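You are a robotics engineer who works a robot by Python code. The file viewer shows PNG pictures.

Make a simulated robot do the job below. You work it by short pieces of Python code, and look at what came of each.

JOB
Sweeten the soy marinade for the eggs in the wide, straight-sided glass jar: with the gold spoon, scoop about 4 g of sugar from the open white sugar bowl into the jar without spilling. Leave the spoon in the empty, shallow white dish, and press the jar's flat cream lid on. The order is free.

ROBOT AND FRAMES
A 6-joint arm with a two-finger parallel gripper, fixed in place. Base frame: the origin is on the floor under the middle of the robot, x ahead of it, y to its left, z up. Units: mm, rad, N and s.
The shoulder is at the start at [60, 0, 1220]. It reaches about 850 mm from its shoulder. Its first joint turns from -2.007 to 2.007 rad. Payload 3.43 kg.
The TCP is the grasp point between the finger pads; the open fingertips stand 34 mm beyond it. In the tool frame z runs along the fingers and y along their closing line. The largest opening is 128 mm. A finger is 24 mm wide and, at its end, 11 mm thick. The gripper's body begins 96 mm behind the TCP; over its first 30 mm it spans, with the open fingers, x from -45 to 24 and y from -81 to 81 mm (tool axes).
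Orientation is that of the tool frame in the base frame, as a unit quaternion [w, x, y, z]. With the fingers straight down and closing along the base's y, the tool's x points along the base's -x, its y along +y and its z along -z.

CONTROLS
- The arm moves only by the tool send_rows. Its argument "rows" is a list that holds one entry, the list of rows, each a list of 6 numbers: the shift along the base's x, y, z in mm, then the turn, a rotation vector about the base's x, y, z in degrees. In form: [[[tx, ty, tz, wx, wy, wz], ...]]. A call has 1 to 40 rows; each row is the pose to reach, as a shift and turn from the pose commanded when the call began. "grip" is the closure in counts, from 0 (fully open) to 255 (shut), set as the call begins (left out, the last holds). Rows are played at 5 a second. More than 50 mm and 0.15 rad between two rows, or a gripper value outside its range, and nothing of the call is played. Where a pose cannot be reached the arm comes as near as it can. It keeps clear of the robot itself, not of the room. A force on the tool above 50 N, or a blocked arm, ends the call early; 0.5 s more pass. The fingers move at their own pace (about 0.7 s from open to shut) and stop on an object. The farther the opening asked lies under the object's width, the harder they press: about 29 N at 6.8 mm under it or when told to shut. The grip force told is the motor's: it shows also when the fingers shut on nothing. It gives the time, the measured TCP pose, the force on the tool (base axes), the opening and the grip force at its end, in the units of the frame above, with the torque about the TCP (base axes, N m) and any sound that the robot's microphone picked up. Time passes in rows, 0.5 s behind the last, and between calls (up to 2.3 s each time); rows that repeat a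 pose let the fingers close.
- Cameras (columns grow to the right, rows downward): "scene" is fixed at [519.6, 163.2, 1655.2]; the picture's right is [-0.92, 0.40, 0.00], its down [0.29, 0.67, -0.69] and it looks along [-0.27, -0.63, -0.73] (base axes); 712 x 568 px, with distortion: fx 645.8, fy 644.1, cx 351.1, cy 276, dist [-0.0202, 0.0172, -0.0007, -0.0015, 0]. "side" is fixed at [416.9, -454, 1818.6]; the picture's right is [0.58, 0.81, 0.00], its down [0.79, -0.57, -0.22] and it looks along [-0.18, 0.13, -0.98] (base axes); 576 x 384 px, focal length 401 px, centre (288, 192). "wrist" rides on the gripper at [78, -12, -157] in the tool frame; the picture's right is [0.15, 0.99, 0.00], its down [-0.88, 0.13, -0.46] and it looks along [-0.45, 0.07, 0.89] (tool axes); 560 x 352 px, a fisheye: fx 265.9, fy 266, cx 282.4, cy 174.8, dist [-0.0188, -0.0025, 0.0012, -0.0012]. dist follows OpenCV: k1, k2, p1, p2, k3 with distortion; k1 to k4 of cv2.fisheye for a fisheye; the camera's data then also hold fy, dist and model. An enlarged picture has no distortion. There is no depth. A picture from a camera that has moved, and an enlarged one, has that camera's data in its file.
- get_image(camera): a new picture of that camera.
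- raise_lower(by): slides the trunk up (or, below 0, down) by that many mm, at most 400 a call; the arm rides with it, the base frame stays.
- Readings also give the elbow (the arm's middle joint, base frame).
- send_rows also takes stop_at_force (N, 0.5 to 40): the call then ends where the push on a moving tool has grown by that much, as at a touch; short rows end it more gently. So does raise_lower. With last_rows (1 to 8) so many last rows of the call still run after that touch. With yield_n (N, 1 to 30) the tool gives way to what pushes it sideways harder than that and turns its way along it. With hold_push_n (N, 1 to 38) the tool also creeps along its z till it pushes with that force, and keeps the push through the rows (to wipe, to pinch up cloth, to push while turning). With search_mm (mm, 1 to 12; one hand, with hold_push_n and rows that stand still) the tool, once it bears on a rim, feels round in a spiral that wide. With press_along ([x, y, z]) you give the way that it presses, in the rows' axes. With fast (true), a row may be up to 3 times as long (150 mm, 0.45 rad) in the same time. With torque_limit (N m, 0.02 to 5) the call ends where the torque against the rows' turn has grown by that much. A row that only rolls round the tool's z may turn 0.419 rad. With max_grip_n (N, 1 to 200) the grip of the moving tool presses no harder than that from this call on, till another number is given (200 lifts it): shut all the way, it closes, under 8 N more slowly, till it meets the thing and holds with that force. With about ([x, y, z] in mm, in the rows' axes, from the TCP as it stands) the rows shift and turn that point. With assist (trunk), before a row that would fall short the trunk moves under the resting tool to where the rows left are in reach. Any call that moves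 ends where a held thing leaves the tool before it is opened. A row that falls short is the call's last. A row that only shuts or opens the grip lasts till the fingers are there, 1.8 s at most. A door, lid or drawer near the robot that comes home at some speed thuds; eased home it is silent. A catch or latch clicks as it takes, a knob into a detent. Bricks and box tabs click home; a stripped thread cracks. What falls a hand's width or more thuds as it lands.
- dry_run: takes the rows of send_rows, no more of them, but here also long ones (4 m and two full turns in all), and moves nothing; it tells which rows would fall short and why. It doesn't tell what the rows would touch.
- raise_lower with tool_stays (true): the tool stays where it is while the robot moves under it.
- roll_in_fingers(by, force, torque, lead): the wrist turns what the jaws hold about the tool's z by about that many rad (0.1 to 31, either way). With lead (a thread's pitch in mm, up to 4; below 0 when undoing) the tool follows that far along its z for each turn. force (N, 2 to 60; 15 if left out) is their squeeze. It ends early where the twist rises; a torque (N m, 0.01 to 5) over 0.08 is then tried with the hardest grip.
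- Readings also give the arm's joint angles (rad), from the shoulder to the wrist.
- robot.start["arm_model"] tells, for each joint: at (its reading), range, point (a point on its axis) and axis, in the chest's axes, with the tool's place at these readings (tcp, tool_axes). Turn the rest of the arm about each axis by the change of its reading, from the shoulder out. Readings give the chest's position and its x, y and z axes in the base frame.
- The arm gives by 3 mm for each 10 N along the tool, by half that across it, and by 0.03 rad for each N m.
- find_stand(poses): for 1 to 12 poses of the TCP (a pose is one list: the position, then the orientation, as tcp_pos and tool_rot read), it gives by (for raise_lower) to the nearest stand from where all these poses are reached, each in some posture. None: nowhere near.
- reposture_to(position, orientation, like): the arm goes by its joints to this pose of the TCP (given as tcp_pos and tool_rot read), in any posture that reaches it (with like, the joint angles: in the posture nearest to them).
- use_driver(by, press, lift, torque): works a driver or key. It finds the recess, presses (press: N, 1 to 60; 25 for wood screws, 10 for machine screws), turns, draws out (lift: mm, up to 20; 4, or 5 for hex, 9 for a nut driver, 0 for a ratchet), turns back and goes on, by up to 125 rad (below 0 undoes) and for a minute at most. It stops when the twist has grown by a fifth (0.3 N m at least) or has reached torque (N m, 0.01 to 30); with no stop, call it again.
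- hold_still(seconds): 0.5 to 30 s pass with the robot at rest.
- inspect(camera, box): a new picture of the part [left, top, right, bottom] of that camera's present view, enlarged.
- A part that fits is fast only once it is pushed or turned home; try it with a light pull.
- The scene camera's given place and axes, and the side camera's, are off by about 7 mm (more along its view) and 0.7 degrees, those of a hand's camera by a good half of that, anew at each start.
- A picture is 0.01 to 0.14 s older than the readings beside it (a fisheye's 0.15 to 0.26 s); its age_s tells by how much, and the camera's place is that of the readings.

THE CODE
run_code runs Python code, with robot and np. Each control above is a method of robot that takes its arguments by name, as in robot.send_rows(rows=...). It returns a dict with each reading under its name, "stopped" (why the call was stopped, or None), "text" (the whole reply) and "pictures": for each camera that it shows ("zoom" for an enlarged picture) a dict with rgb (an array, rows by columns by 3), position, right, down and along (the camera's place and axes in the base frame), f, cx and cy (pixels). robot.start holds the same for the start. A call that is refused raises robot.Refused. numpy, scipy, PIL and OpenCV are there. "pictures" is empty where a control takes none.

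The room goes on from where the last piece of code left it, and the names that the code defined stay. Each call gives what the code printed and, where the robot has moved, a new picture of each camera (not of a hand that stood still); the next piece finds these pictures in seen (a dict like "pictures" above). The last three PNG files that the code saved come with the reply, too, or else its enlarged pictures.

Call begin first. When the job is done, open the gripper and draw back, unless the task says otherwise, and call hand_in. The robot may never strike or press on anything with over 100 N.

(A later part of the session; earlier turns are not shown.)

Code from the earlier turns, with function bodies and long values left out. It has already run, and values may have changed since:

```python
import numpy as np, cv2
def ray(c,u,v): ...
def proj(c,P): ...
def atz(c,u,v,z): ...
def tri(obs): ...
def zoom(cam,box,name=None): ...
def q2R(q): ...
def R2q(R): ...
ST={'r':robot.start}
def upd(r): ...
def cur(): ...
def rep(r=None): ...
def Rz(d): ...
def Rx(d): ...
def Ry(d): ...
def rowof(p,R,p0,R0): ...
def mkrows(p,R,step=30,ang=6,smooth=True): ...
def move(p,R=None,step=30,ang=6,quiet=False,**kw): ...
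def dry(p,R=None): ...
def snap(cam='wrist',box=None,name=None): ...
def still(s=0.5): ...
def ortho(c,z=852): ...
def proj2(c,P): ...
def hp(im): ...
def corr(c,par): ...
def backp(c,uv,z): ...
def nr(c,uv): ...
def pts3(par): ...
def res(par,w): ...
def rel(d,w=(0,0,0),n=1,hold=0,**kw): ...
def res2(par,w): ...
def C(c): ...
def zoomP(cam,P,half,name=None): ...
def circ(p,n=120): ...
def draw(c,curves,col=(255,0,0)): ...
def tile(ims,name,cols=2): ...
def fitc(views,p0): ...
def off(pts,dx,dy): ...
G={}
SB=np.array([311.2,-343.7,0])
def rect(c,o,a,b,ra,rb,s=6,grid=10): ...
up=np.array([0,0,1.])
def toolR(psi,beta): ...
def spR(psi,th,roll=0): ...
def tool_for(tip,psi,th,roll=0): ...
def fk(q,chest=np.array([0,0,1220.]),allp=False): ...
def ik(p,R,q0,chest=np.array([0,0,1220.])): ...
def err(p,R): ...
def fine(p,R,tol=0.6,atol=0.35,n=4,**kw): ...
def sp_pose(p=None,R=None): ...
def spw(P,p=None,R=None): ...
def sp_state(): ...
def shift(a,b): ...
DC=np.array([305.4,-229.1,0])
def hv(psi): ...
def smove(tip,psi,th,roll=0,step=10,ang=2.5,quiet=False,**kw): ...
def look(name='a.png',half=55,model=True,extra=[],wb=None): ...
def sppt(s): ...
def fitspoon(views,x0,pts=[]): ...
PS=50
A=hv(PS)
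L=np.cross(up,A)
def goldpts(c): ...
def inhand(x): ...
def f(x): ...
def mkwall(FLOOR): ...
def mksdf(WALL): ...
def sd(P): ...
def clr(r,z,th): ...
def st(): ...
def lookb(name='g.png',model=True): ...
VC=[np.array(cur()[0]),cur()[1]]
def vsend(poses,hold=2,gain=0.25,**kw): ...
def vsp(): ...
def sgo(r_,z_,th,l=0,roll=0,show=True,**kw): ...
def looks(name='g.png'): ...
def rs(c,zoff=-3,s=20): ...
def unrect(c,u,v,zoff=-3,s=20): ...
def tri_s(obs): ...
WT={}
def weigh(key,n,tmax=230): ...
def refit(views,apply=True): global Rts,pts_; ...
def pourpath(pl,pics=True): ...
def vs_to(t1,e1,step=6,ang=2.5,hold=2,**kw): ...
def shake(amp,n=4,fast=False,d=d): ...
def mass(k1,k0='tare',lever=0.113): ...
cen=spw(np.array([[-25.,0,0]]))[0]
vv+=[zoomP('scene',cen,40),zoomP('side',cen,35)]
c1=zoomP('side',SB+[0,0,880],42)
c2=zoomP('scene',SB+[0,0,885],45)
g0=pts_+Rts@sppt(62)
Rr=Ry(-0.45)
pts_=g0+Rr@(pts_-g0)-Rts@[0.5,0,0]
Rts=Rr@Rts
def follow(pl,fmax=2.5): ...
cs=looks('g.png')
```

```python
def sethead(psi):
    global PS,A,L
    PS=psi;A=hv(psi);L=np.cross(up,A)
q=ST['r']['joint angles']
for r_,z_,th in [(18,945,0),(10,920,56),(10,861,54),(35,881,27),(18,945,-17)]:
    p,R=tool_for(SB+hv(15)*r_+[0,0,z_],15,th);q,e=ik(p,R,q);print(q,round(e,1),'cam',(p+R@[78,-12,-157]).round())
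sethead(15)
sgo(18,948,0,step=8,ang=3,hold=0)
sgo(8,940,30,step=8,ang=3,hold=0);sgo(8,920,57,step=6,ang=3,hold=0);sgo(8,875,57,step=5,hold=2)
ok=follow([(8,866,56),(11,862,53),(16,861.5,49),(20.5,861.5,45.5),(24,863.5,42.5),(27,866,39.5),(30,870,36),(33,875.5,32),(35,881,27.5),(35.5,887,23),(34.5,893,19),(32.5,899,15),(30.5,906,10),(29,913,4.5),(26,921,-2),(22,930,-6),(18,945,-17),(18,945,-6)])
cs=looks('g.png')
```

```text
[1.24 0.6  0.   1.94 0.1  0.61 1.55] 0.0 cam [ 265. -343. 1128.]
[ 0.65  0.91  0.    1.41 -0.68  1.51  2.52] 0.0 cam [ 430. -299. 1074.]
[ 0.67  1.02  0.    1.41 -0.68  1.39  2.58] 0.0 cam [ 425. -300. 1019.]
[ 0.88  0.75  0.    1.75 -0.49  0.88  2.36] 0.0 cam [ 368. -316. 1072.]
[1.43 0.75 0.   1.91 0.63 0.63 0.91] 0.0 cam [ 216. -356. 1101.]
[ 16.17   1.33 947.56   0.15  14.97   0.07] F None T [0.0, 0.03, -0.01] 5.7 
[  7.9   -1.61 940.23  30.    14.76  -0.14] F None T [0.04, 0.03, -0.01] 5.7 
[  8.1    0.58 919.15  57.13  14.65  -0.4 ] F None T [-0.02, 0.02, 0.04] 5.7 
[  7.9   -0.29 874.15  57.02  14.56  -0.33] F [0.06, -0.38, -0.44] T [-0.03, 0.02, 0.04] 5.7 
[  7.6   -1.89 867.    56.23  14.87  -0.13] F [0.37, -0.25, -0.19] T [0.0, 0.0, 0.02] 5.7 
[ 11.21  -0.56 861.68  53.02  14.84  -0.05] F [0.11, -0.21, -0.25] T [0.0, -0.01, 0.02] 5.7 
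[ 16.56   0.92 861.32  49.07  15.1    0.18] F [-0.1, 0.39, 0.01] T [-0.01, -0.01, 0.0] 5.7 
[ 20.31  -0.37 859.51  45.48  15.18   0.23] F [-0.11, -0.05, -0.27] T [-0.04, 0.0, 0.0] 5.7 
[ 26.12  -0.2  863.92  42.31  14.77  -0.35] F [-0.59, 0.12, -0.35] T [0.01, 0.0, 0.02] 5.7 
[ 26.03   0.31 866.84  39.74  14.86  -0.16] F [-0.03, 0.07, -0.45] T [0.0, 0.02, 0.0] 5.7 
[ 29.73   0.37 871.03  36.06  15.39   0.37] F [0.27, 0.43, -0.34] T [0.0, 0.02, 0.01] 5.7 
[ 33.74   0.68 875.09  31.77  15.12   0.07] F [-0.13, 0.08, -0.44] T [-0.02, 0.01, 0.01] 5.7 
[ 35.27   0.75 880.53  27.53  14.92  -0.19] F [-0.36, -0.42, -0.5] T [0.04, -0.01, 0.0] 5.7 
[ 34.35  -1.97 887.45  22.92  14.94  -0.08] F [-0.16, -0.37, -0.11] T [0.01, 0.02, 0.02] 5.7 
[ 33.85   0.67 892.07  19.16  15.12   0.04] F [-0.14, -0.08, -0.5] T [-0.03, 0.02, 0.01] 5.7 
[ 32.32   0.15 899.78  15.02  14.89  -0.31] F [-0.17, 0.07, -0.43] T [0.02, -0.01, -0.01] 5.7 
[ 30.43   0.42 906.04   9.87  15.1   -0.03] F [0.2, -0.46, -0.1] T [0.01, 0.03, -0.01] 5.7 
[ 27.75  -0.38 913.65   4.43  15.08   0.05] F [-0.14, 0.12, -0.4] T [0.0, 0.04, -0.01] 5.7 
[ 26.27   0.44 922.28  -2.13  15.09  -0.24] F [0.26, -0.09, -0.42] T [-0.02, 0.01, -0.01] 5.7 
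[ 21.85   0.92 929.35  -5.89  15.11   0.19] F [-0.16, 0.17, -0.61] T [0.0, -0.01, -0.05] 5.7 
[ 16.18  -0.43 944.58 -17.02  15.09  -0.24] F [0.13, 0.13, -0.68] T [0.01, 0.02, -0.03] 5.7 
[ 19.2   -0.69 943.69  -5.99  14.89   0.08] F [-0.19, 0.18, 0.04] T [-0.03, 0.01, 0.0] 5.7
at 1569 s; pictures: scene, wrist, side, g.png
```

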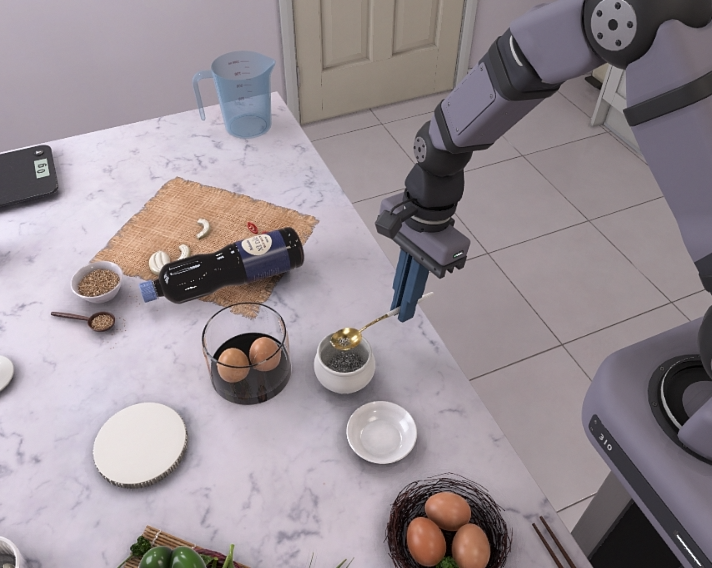

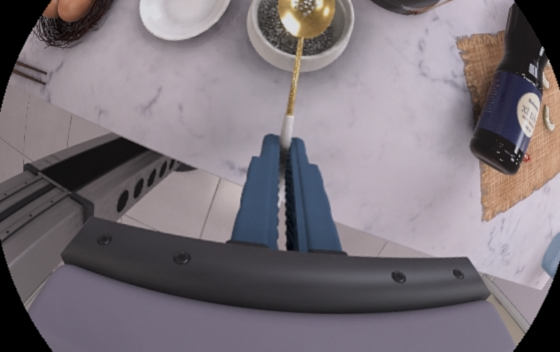

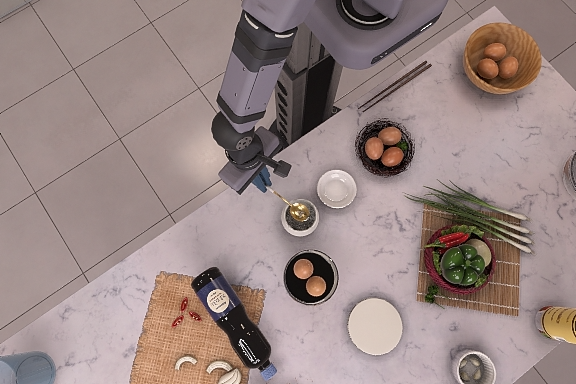

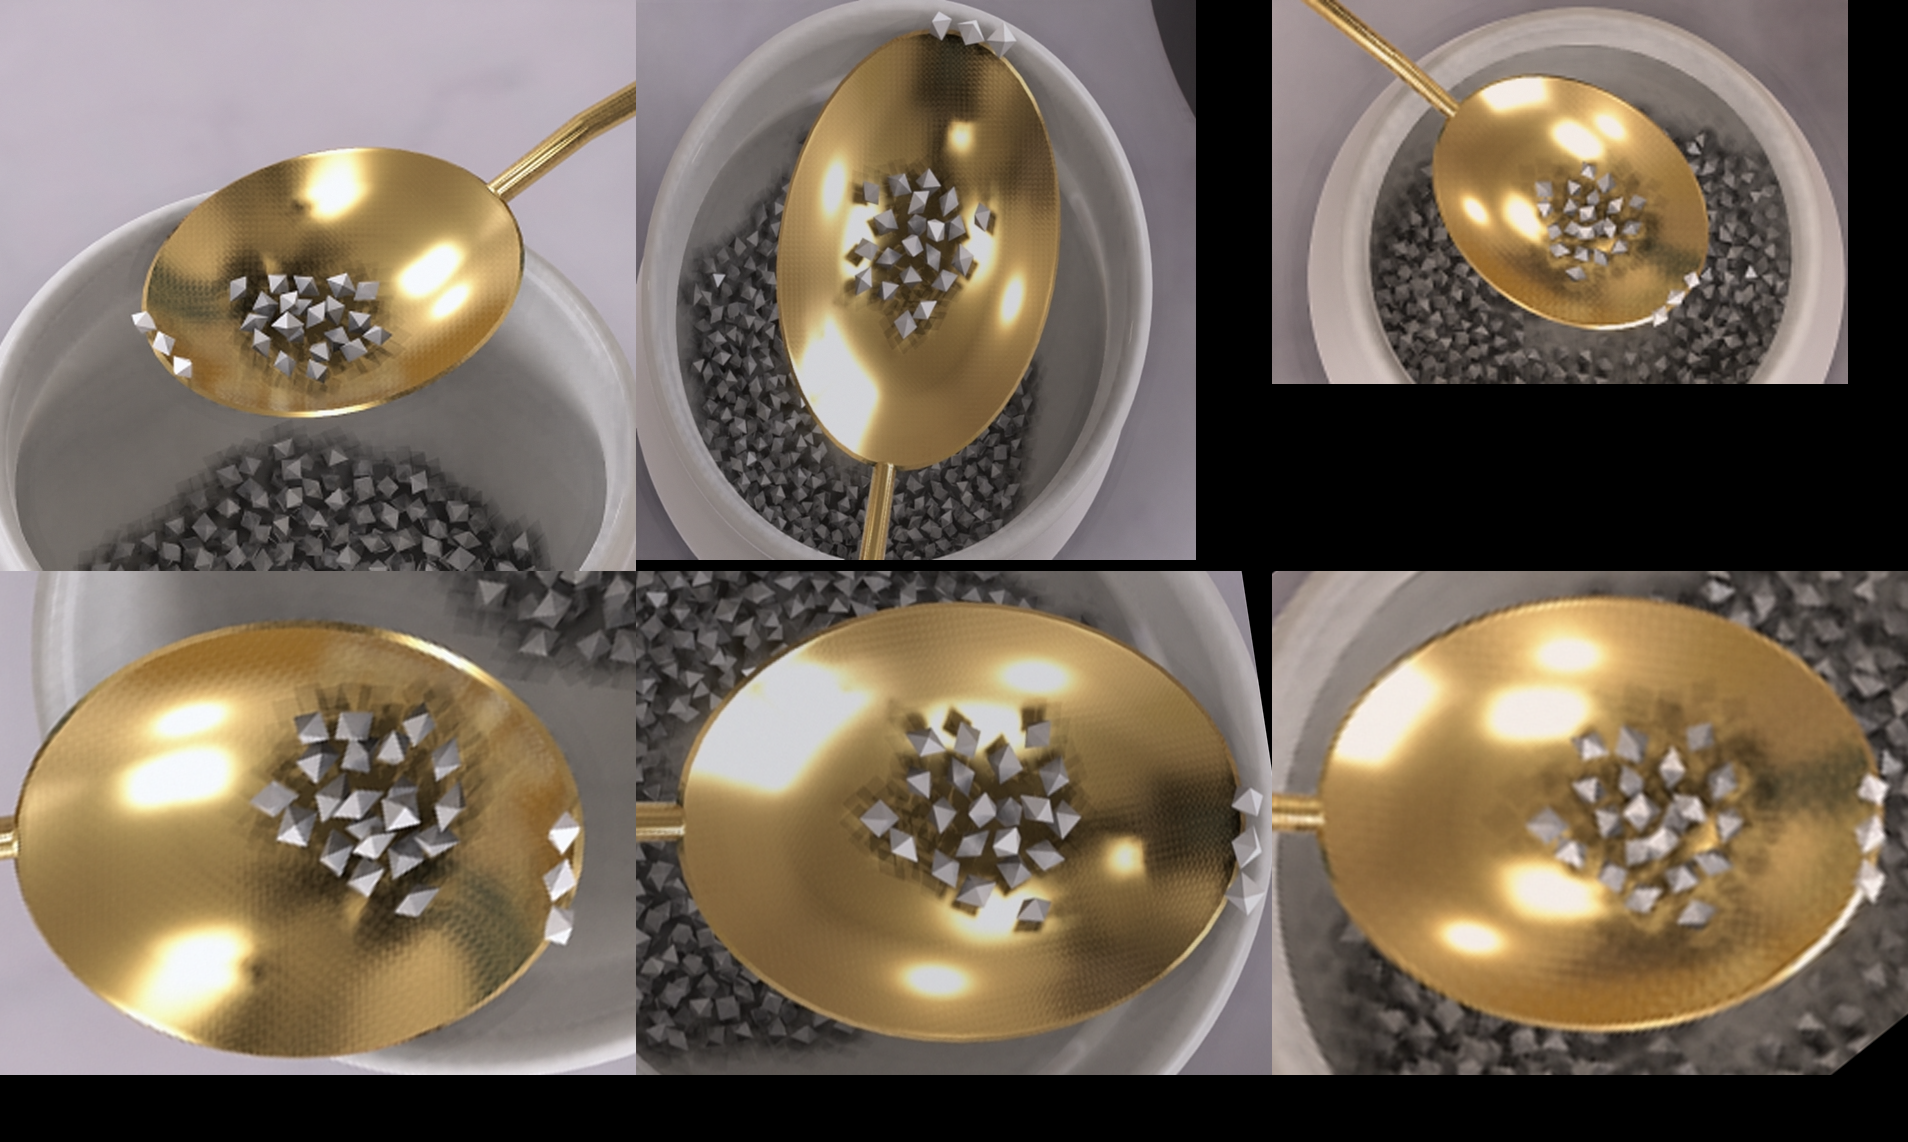

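```python
sethead(50)
sgo(18,950,-7,step=4,ang=2,hold=0);sgo(18,975,-7,step=4,hold=1)
DP=np.array([436,-386,0.])
vs_to(DP+[0,0,975],[PS,-7,0],step=5,hold=3);print(sp_state())
ims=[C(snap('wrist',[250,0,360,20]))['rgb']]
for z_,psi,th in [(962,50,0),(950,50,10),(940,50,20),(931,50,30),(926,55,50),(925,68,76),(925,72,94),(926,74,107)]:
    r=vs_to(DP+[0,0,z_],[psi,th,0],step=3,ang=2,hold=2);print(sp_pose()[0],r['force'],r['finger_gap'],r['stopped'])
    if r['stopped'] or np.linalg.norm(r['force'])>3: break
    if th in (10,30,76,94,107): ims.append(C(snap('wrist',[250,0,360,20]))['rgb'])
tile(ims,'g.png',3)
```

```text
[ 18.98   0.08 950.11  -7.21  50.04   0.41] F None T [-0.04, 0.01, 0.02] 5.7 
[ 18.43  -0.13 975.43  -7.26  49.89   0.27] F None T [0.0, 0.0, 0.03] 5.7 
(array([ 435.65, -384.4 ,  974.08]), array([50.01, -7.06, -0.16]))
[ 436.49 -385.44  962.19] [-0.5, -0.1, 0.6] 5.7 None
[ 435.96 -387.36  951.17] [0.1, -0.7, -0.1] 5.7 None
[ 437.21 -385.84  939.64] [0.0, -0.9, -0.2] 5.7 None
[ 434.68 -386.67  930.33] [-0.2, 0.1, -1.0] 5.7 None
[ 437.03 -386.66  928.01] [-1.0, 0.2, -0.5] 5.7 None
[ 435.47 -386.38  923.46] [0.5, 0.4, 0.5] 5.7 None
[ 436.18 -385.93  924.89] [-0.8, -0.6, -1.3] 5.7 None
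[ 436.44 -385.27  924.58] [-0.6, 0.1, -1.2] 5.7 None
at 1599 s; pictures: scene, wrist, side, g.png
```

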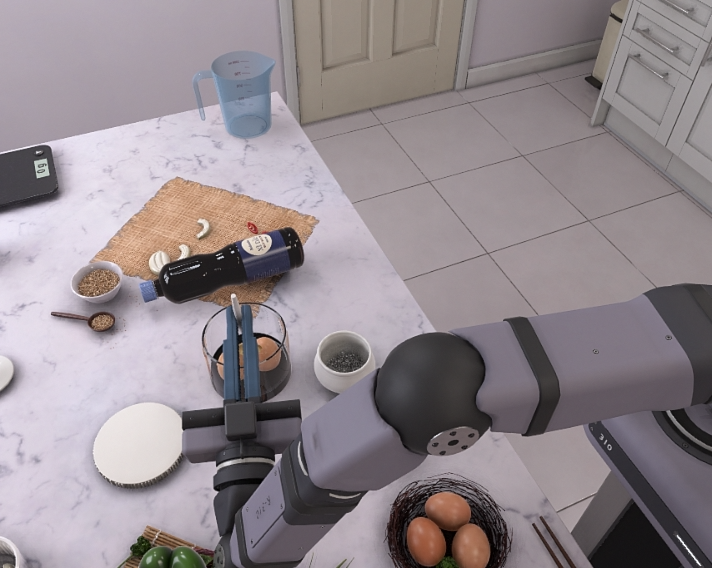

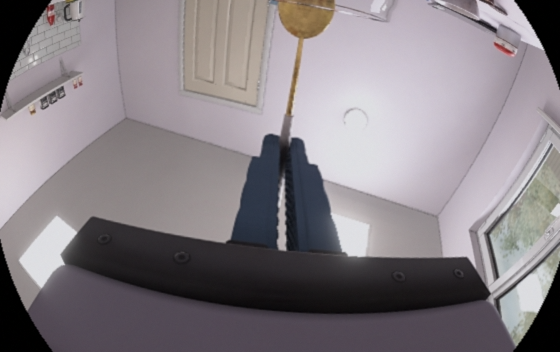

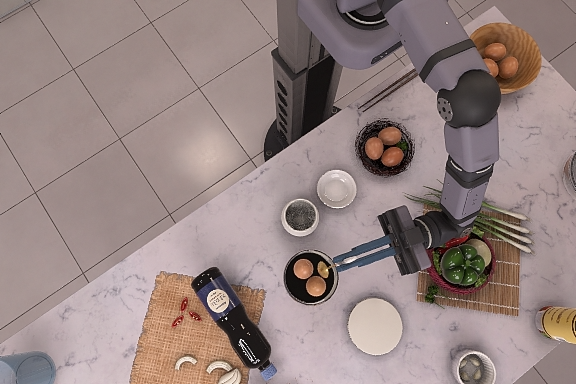

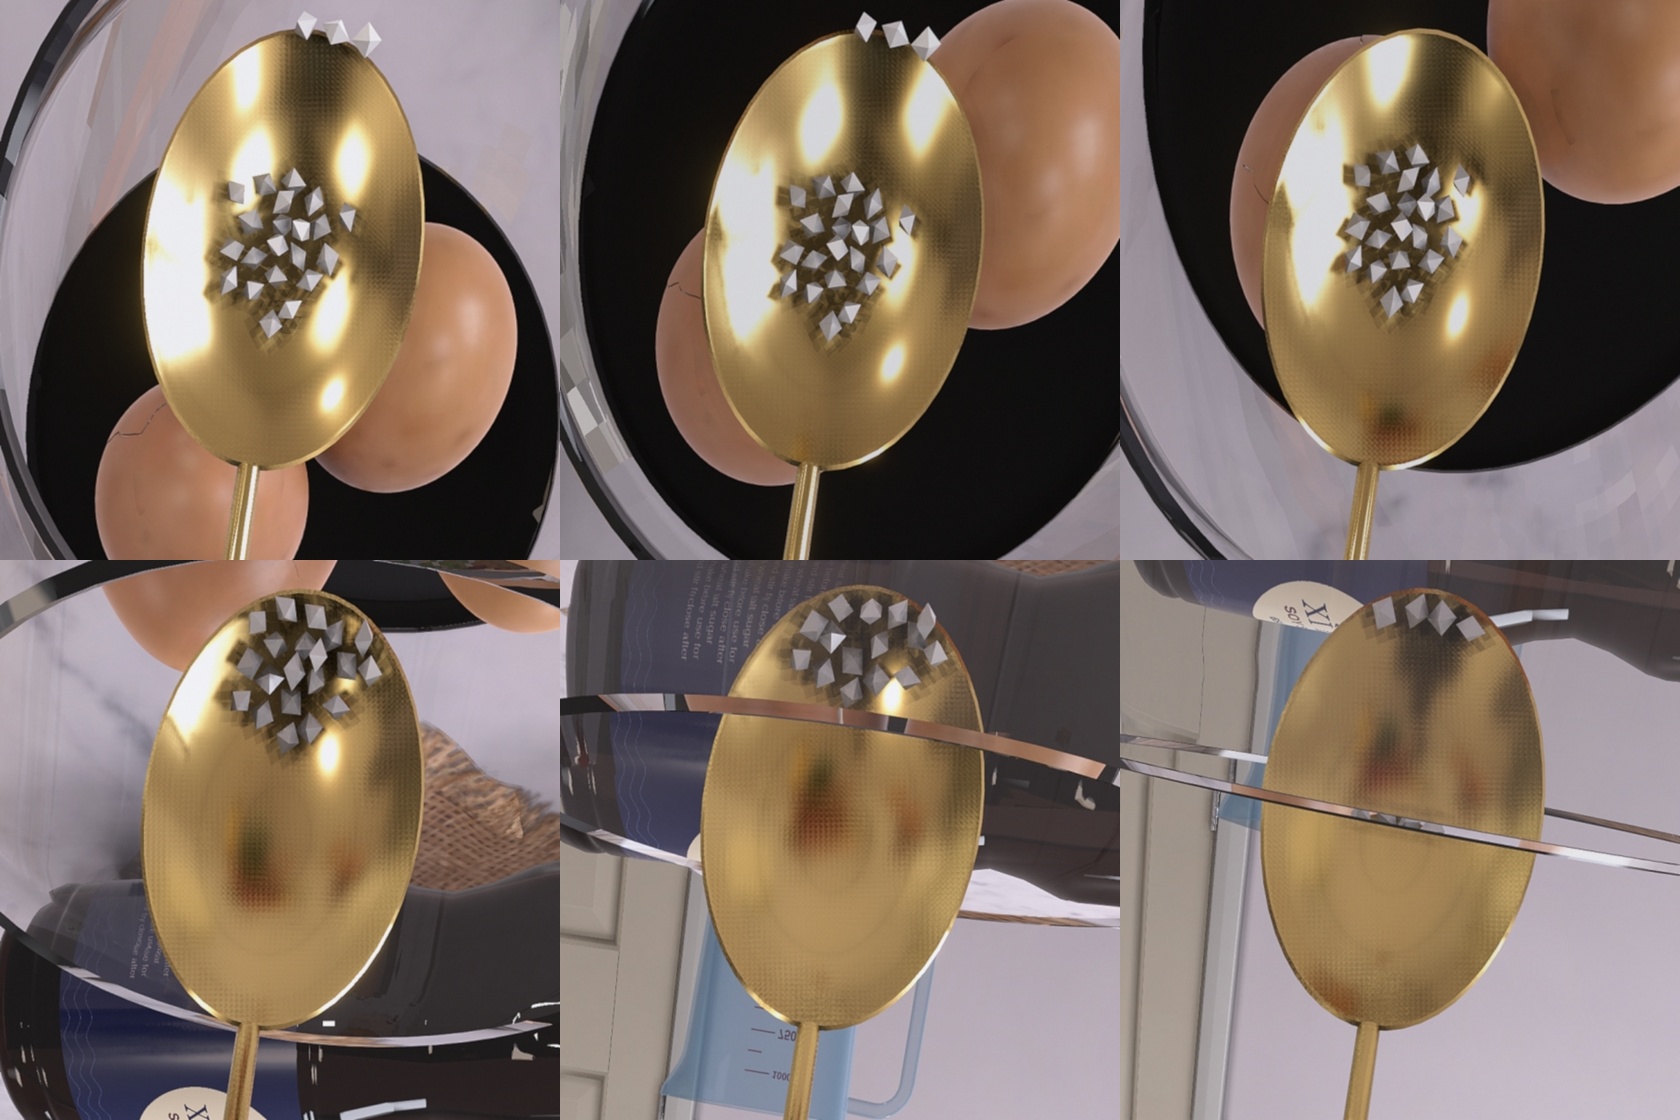

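```python
r=vs_to([436,-395,933],[74,109,0],step=3,ang=1.5,hold=1)
d=(hv(74)*0.9+up*0.44)
shake(11,fast=True,d=d);ims=[C(snap('wrist',[250,0,360,20]))['rgb']]
tile(ims,'g.png',1)
```

```text
1602.9 [ 434.77 -395.    934.08] [0.0, -0.1, -0.8] None 5.7
at 1603 s; pictures: scene, wrist, side, g.png
```

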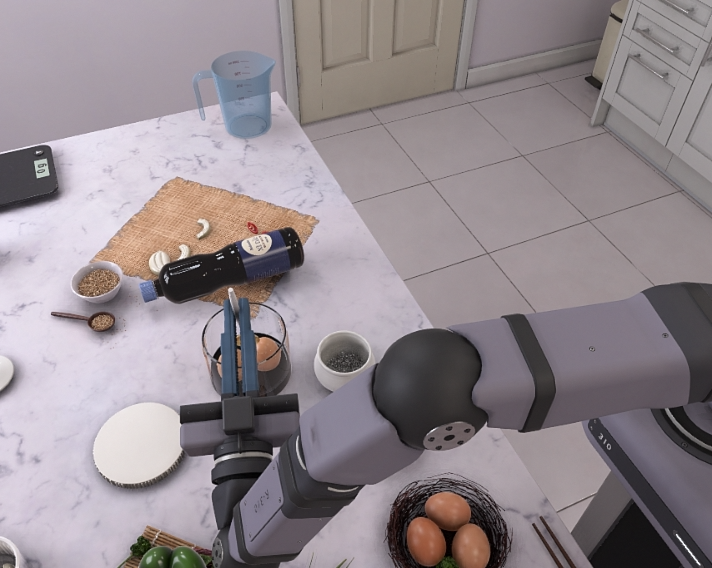

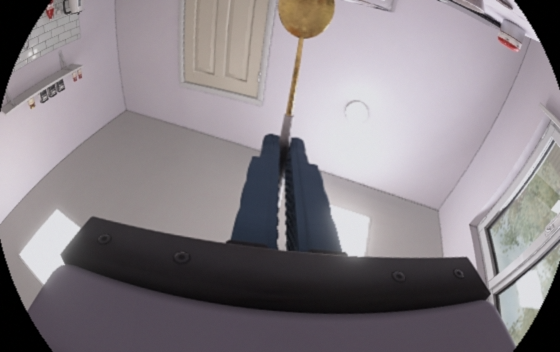

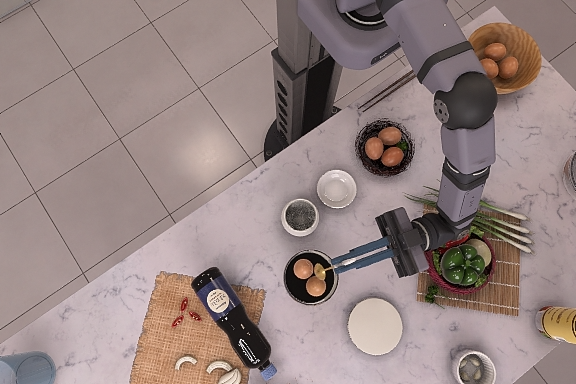

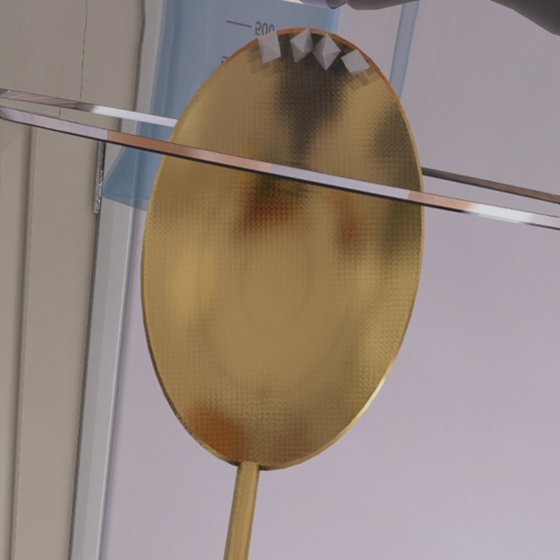

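```python
ims=[]
r=vs_to([436,-398,936],[74,111,0],step=3,ang=1.5,hold=1)
shake(7,d=d);ims.append(C(snap('wrist',[250,0,360,20]))['rgb'])
shake(14,n=5,fast=True,d=d);ims.append(C(snap('wrist',[250,0,360,20]))['rgb'])
tile(ims,'g.png',2)
```

```text
1605.8 [ 435.76 -395.22  938.41] [-0.1, -0.4, -1.1] None 5.7
1608.8 [ 436.87 -398.79  937.19] [0.0, 1.0, -0.1] None 5.7
at 1609 s; pictures: scene, wrist, side, g.png
```

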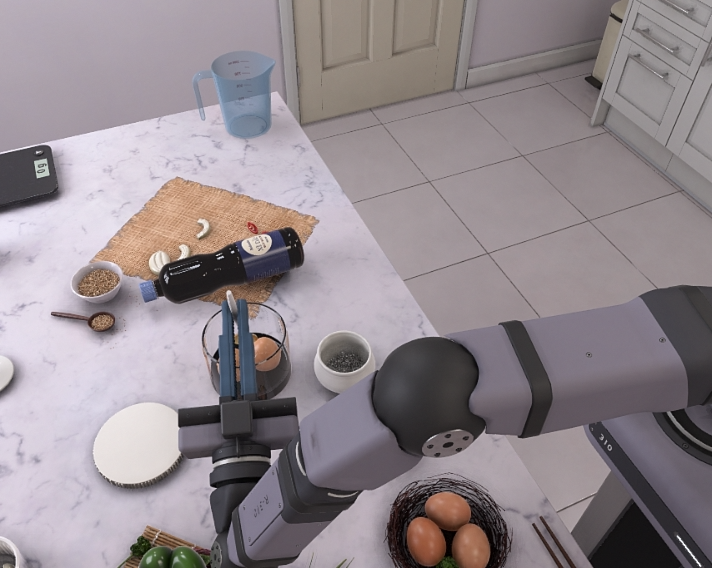

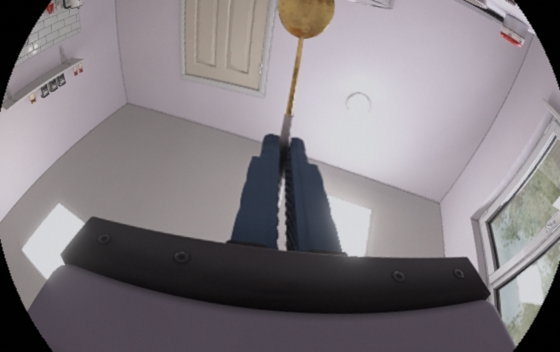

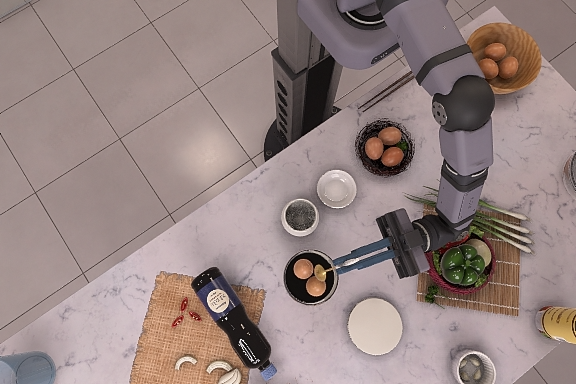

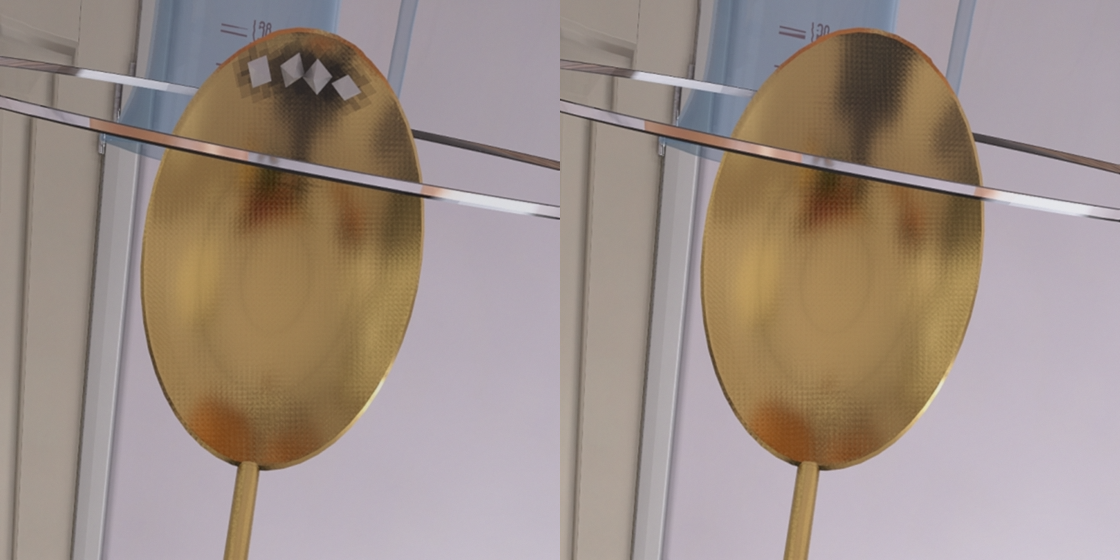

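```python
r=vs_to([436,-392,947],[66,70,0],step=5,ang=3,hold=0)
r=vs_to([436,-385,985],[50,10,0],step=5,ang=3,hold=0)
r=vs_to(DC+hv(30)*42+[0,0,975],[30,3,0],step=12,ang=3,hold=0)
r=vs_to(DC+hv(30)*42+[0,0,885],[30,2.5,0],step=8,ang=3,hold=3)
print(sp_state(),DC+hv(30)*42)
cs=look('g.png',half=70,extra=[circ(G['dish'][0],40)])
c3=zoomP('scene',[420,-360,860],150);c4=zoomP('side',[420,-360,860],130)
tile([c3['rgb'],c4['rgb']],'h.png')
```

```text
(array([ 342.7 , -207.75,  884.51]), array([30.04,  2.54,  0.04])) [ 341.77 -208.1     0.  ]
at 1624 s; pictures: scene, wrist, side, g.png, h.png
```

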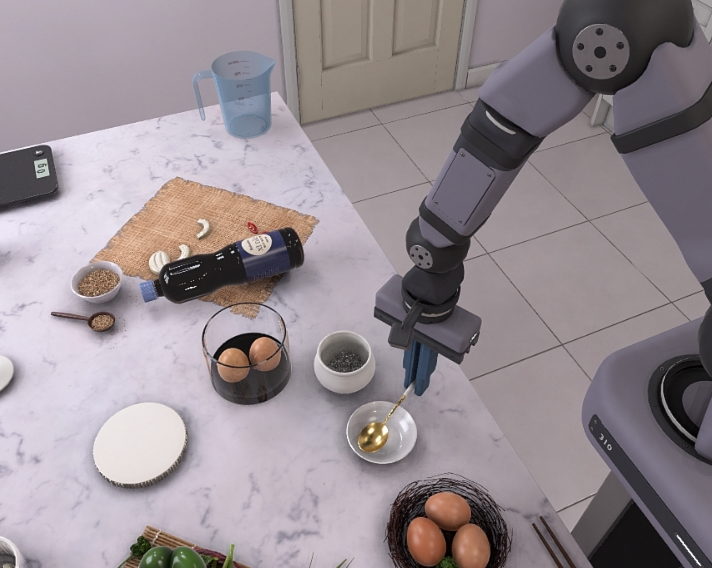

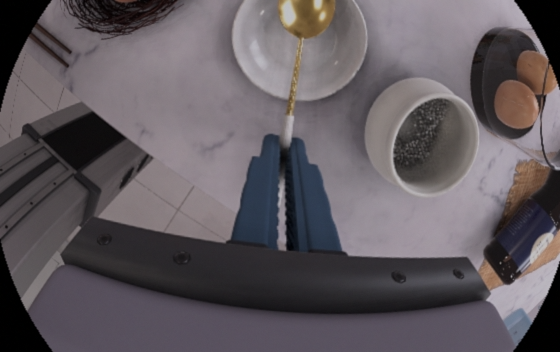

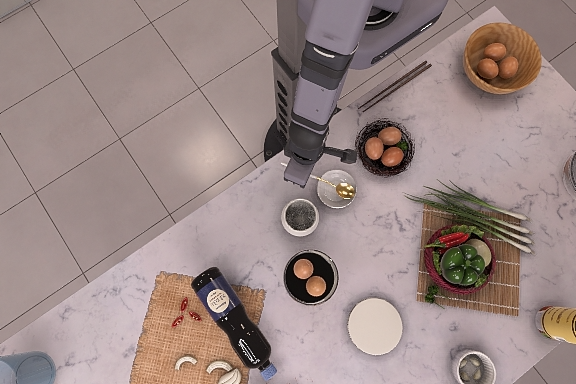

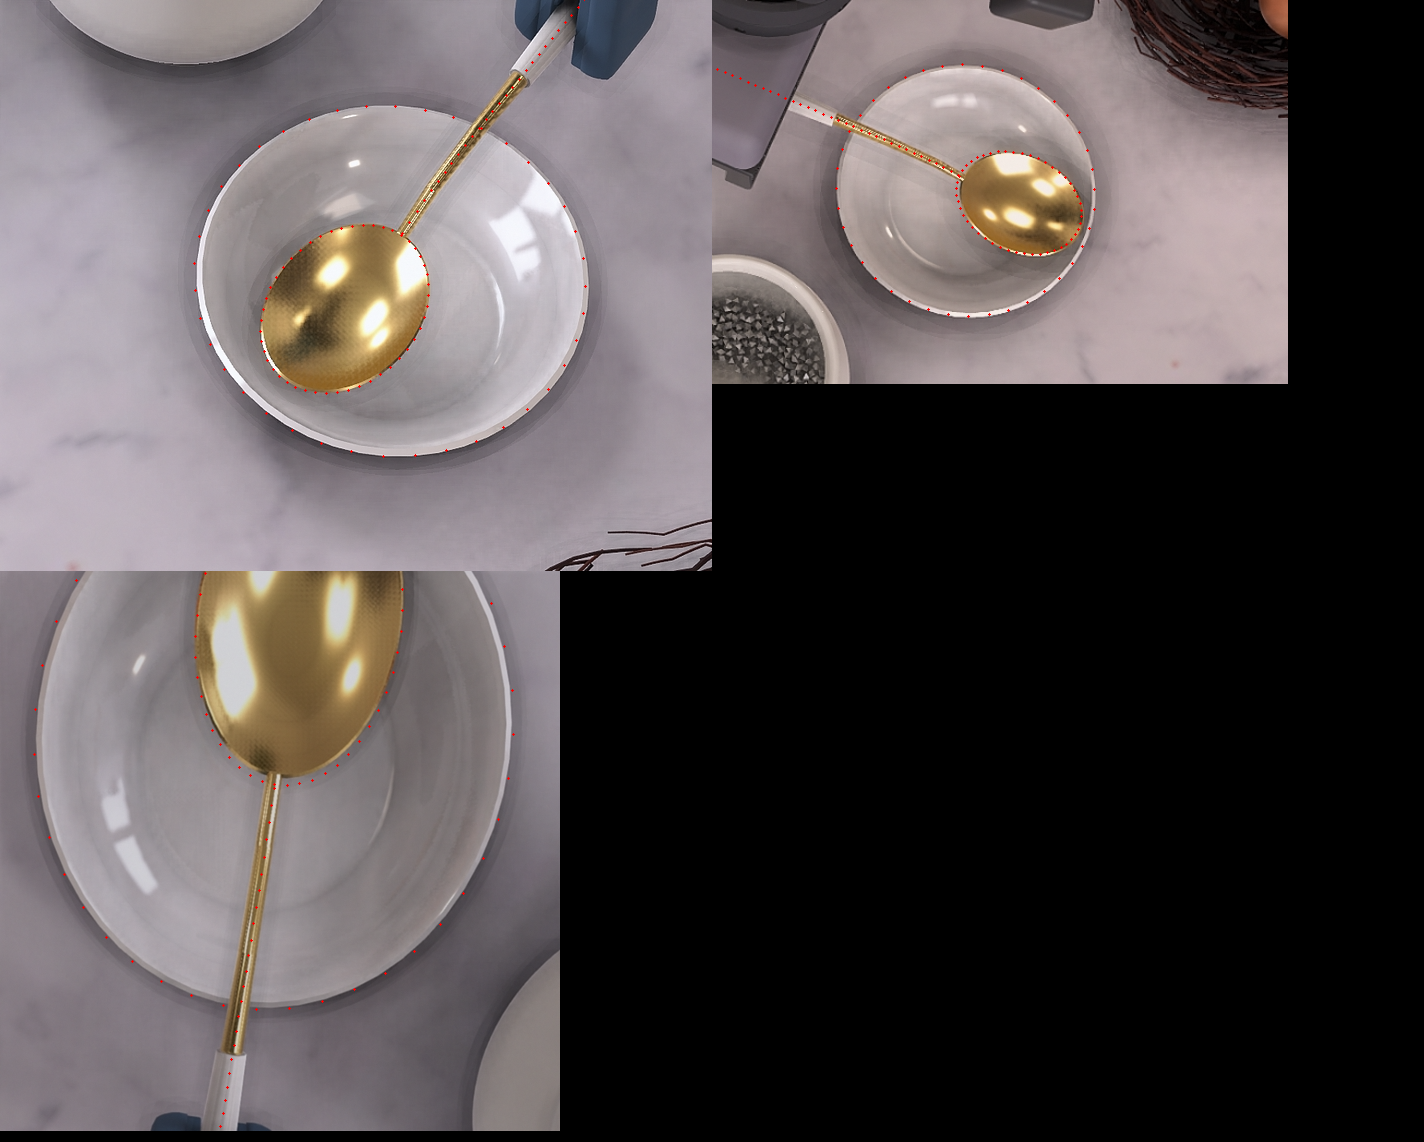

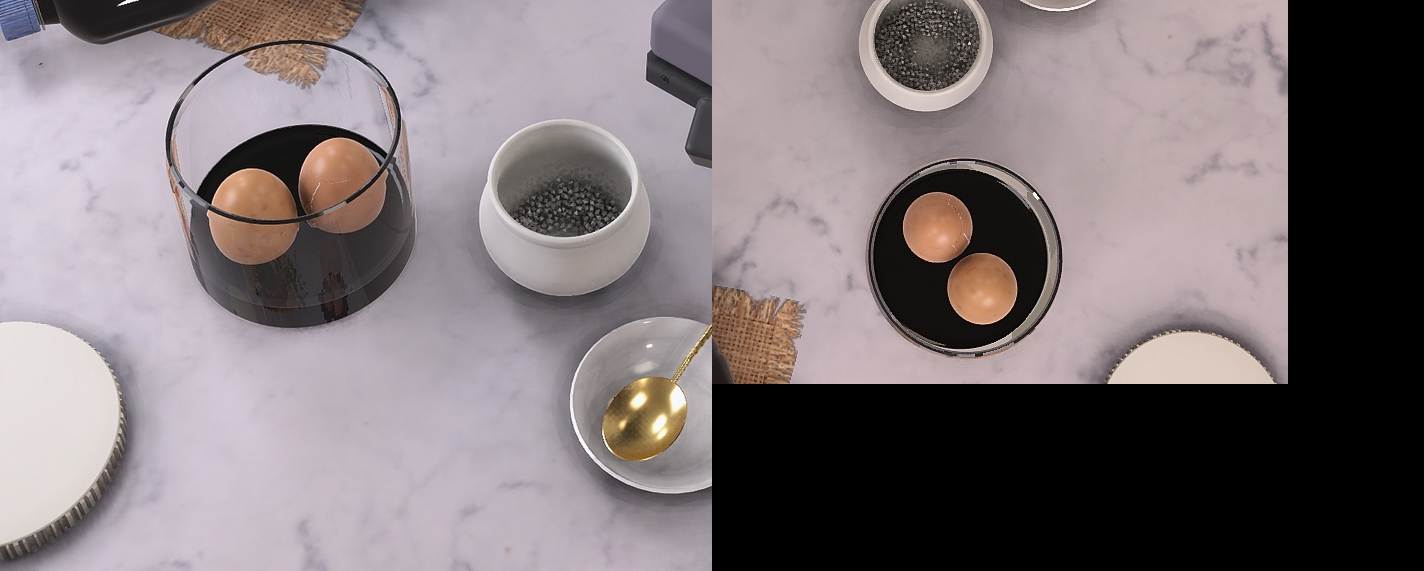

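```python
A30=hv(30);L30=np.cross(up,A30)
def dstat(r):
    t,e=sp_state();print(((t-DC)@A30).round(1),((t-DC)@L30).round(1),t[2].round(1),e[1].round(1),'F',r['mean force'],'T.L',round(np.array(r['torque'])@L30,3))
r=vs_to(DC+A30*42+[0,0,877],[30,2.5,0],step=2,hold=5);dstat(r)
for z_ in np.arange(875.5,866,-0.8):
    r=vs_to(DC+A30*42+[0,0,z_],[30,2.5,0],step=2,hold=8,gain=0.1);dstat(r)
    if r['mean force'][2]>0.2: break
TT=np.mean([np.array(still(0.5)['torque'])@L30 for k in range(8)]);r=still(3);print(r['mean force'],TT)
cs=look('g.png',half=70,extra=[circ(G['dish'][0],40)])
```

```text
41.6 -0.1 877.8 2.5 F [-0.11, -0.03, -0.37] T.L 0.014
41.3 0.8 876.1 2.5 F [-0.04, 0.09, -0.3] T.L 0.065
42.3 -0.0 874.6 2.5 F [0.09, -0.14, -0.32] T.L 0.005
42.4 1.0 875.0 2.5 F [-0.01, 0.09, -0.35] T.L 0.002
42.5 1.4 873.1 2.5 F [0.15, 0.02, -0.43] T.L 0.016
41.8 0.8 871.7 2.5 F [0.0, -0.04, -0.43] T.L 0.006
41.8 0.8 871.7 2.5 F [0.33, -0.18, -0.36] T.L -0.012
42.1 0.6 870.2 2.5 F [-0.17, -0.16, -0.27] T.L 0.009
41.4 0.1 869.8 2.5 F [-0.04, -0.05, 0.46] T.L -0.012
[-0.15, -0.2, 0.3] -0.012745190528383289
at 1648 s; pictures: scene, wrist, side, g.png
```

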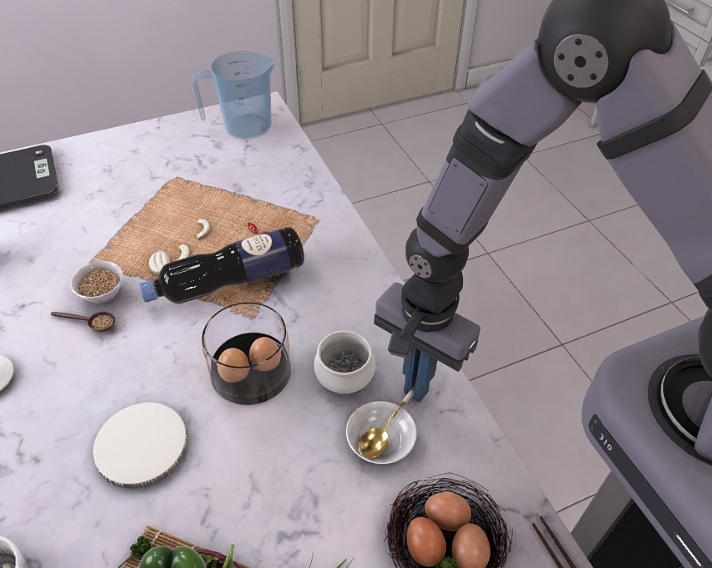

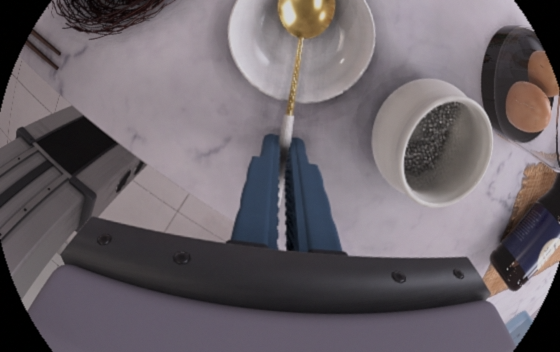

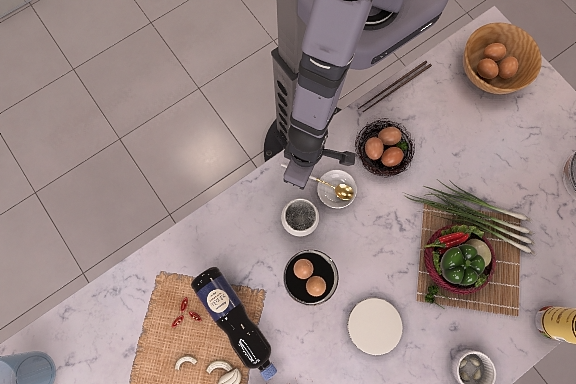

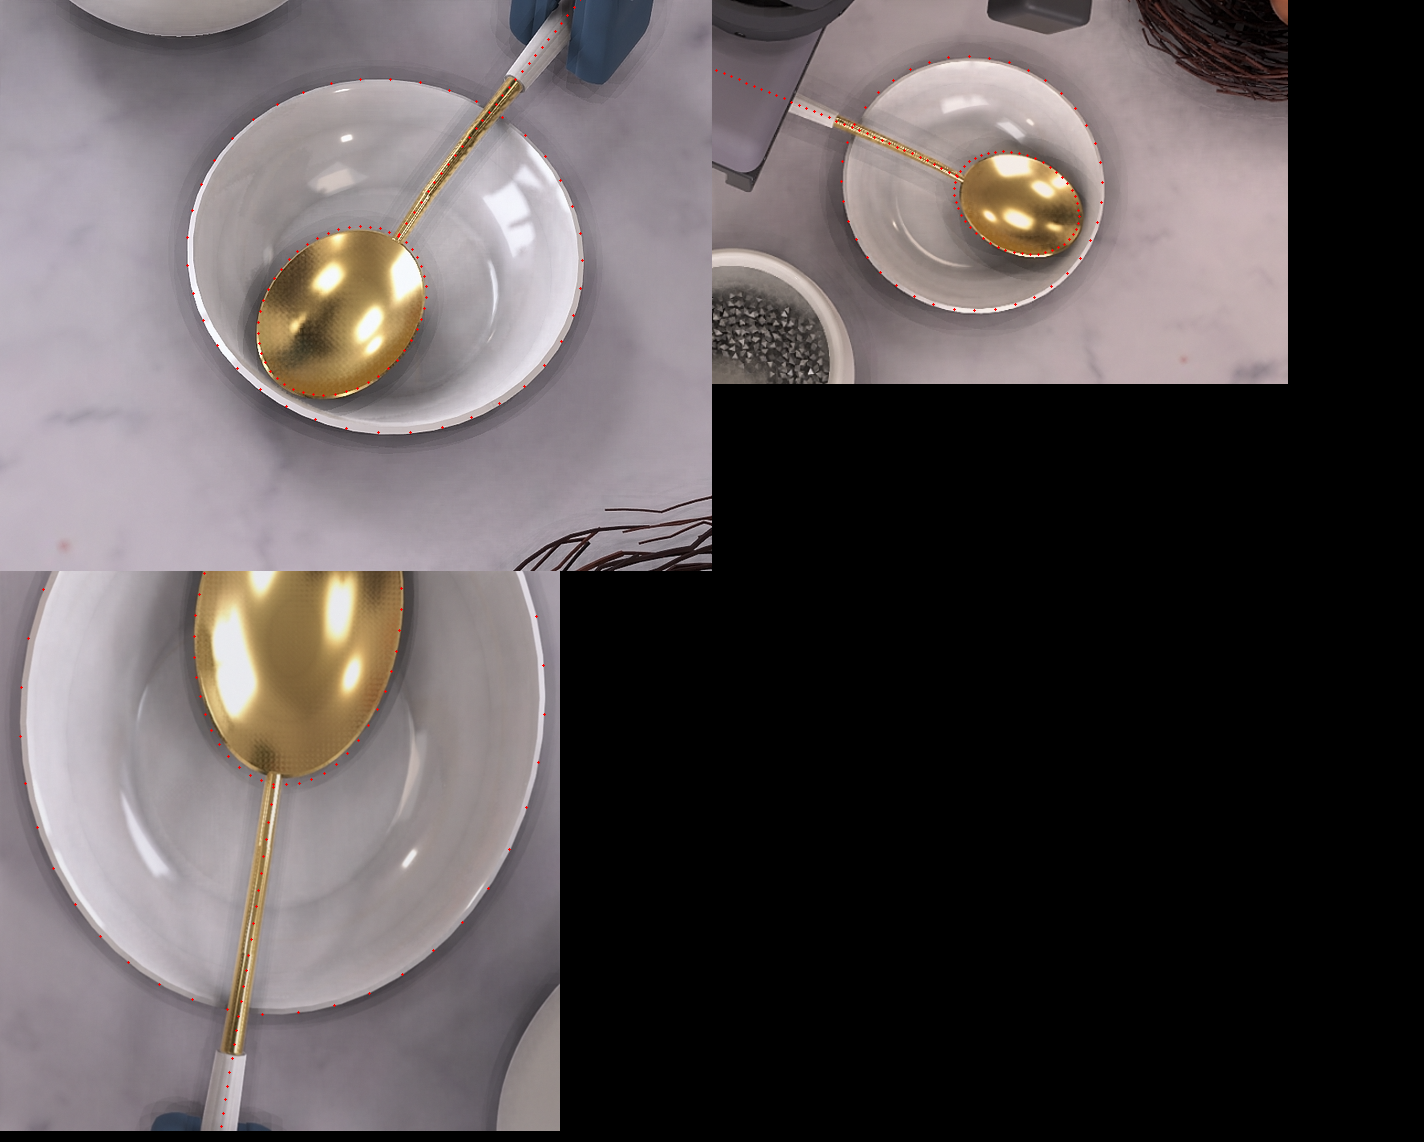

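```python
P2,R2=cur();tipD,RsD=sp_pose()
r=rel([0,0,0],hold=8,grip=232);rep()
r=rel([0,0,0],hold=8,grip=195);rep()
cs=look('g.png',half=70)
```

```text
t 1649.9 tcp [228.5, -273.0, 896.8] q [-0.003, 0.966, 0.26, 0.007] F [0.2, 0.4, -0.3] T [-0.01, 0.0, -0.01] gap 11.7 0.0 j [1.03, 0.665, 0.0, 2.225, 0.065, 0.253, 1.525] stop None
t 1652.1 tcp [227.7, -273.5, 896.1] q [-0.003, 0.966, 0.26, 0.007] F [0.2, 1.4, 0.2] T [0.0, 0.01, 0.0] gap 29.9 0.1 j [1.028, 0.667, 0.0, 2.222, 0.065, 0.255, 1.527] stop None
at 1652 s; pictures: scene, wrist, side, g.png
```

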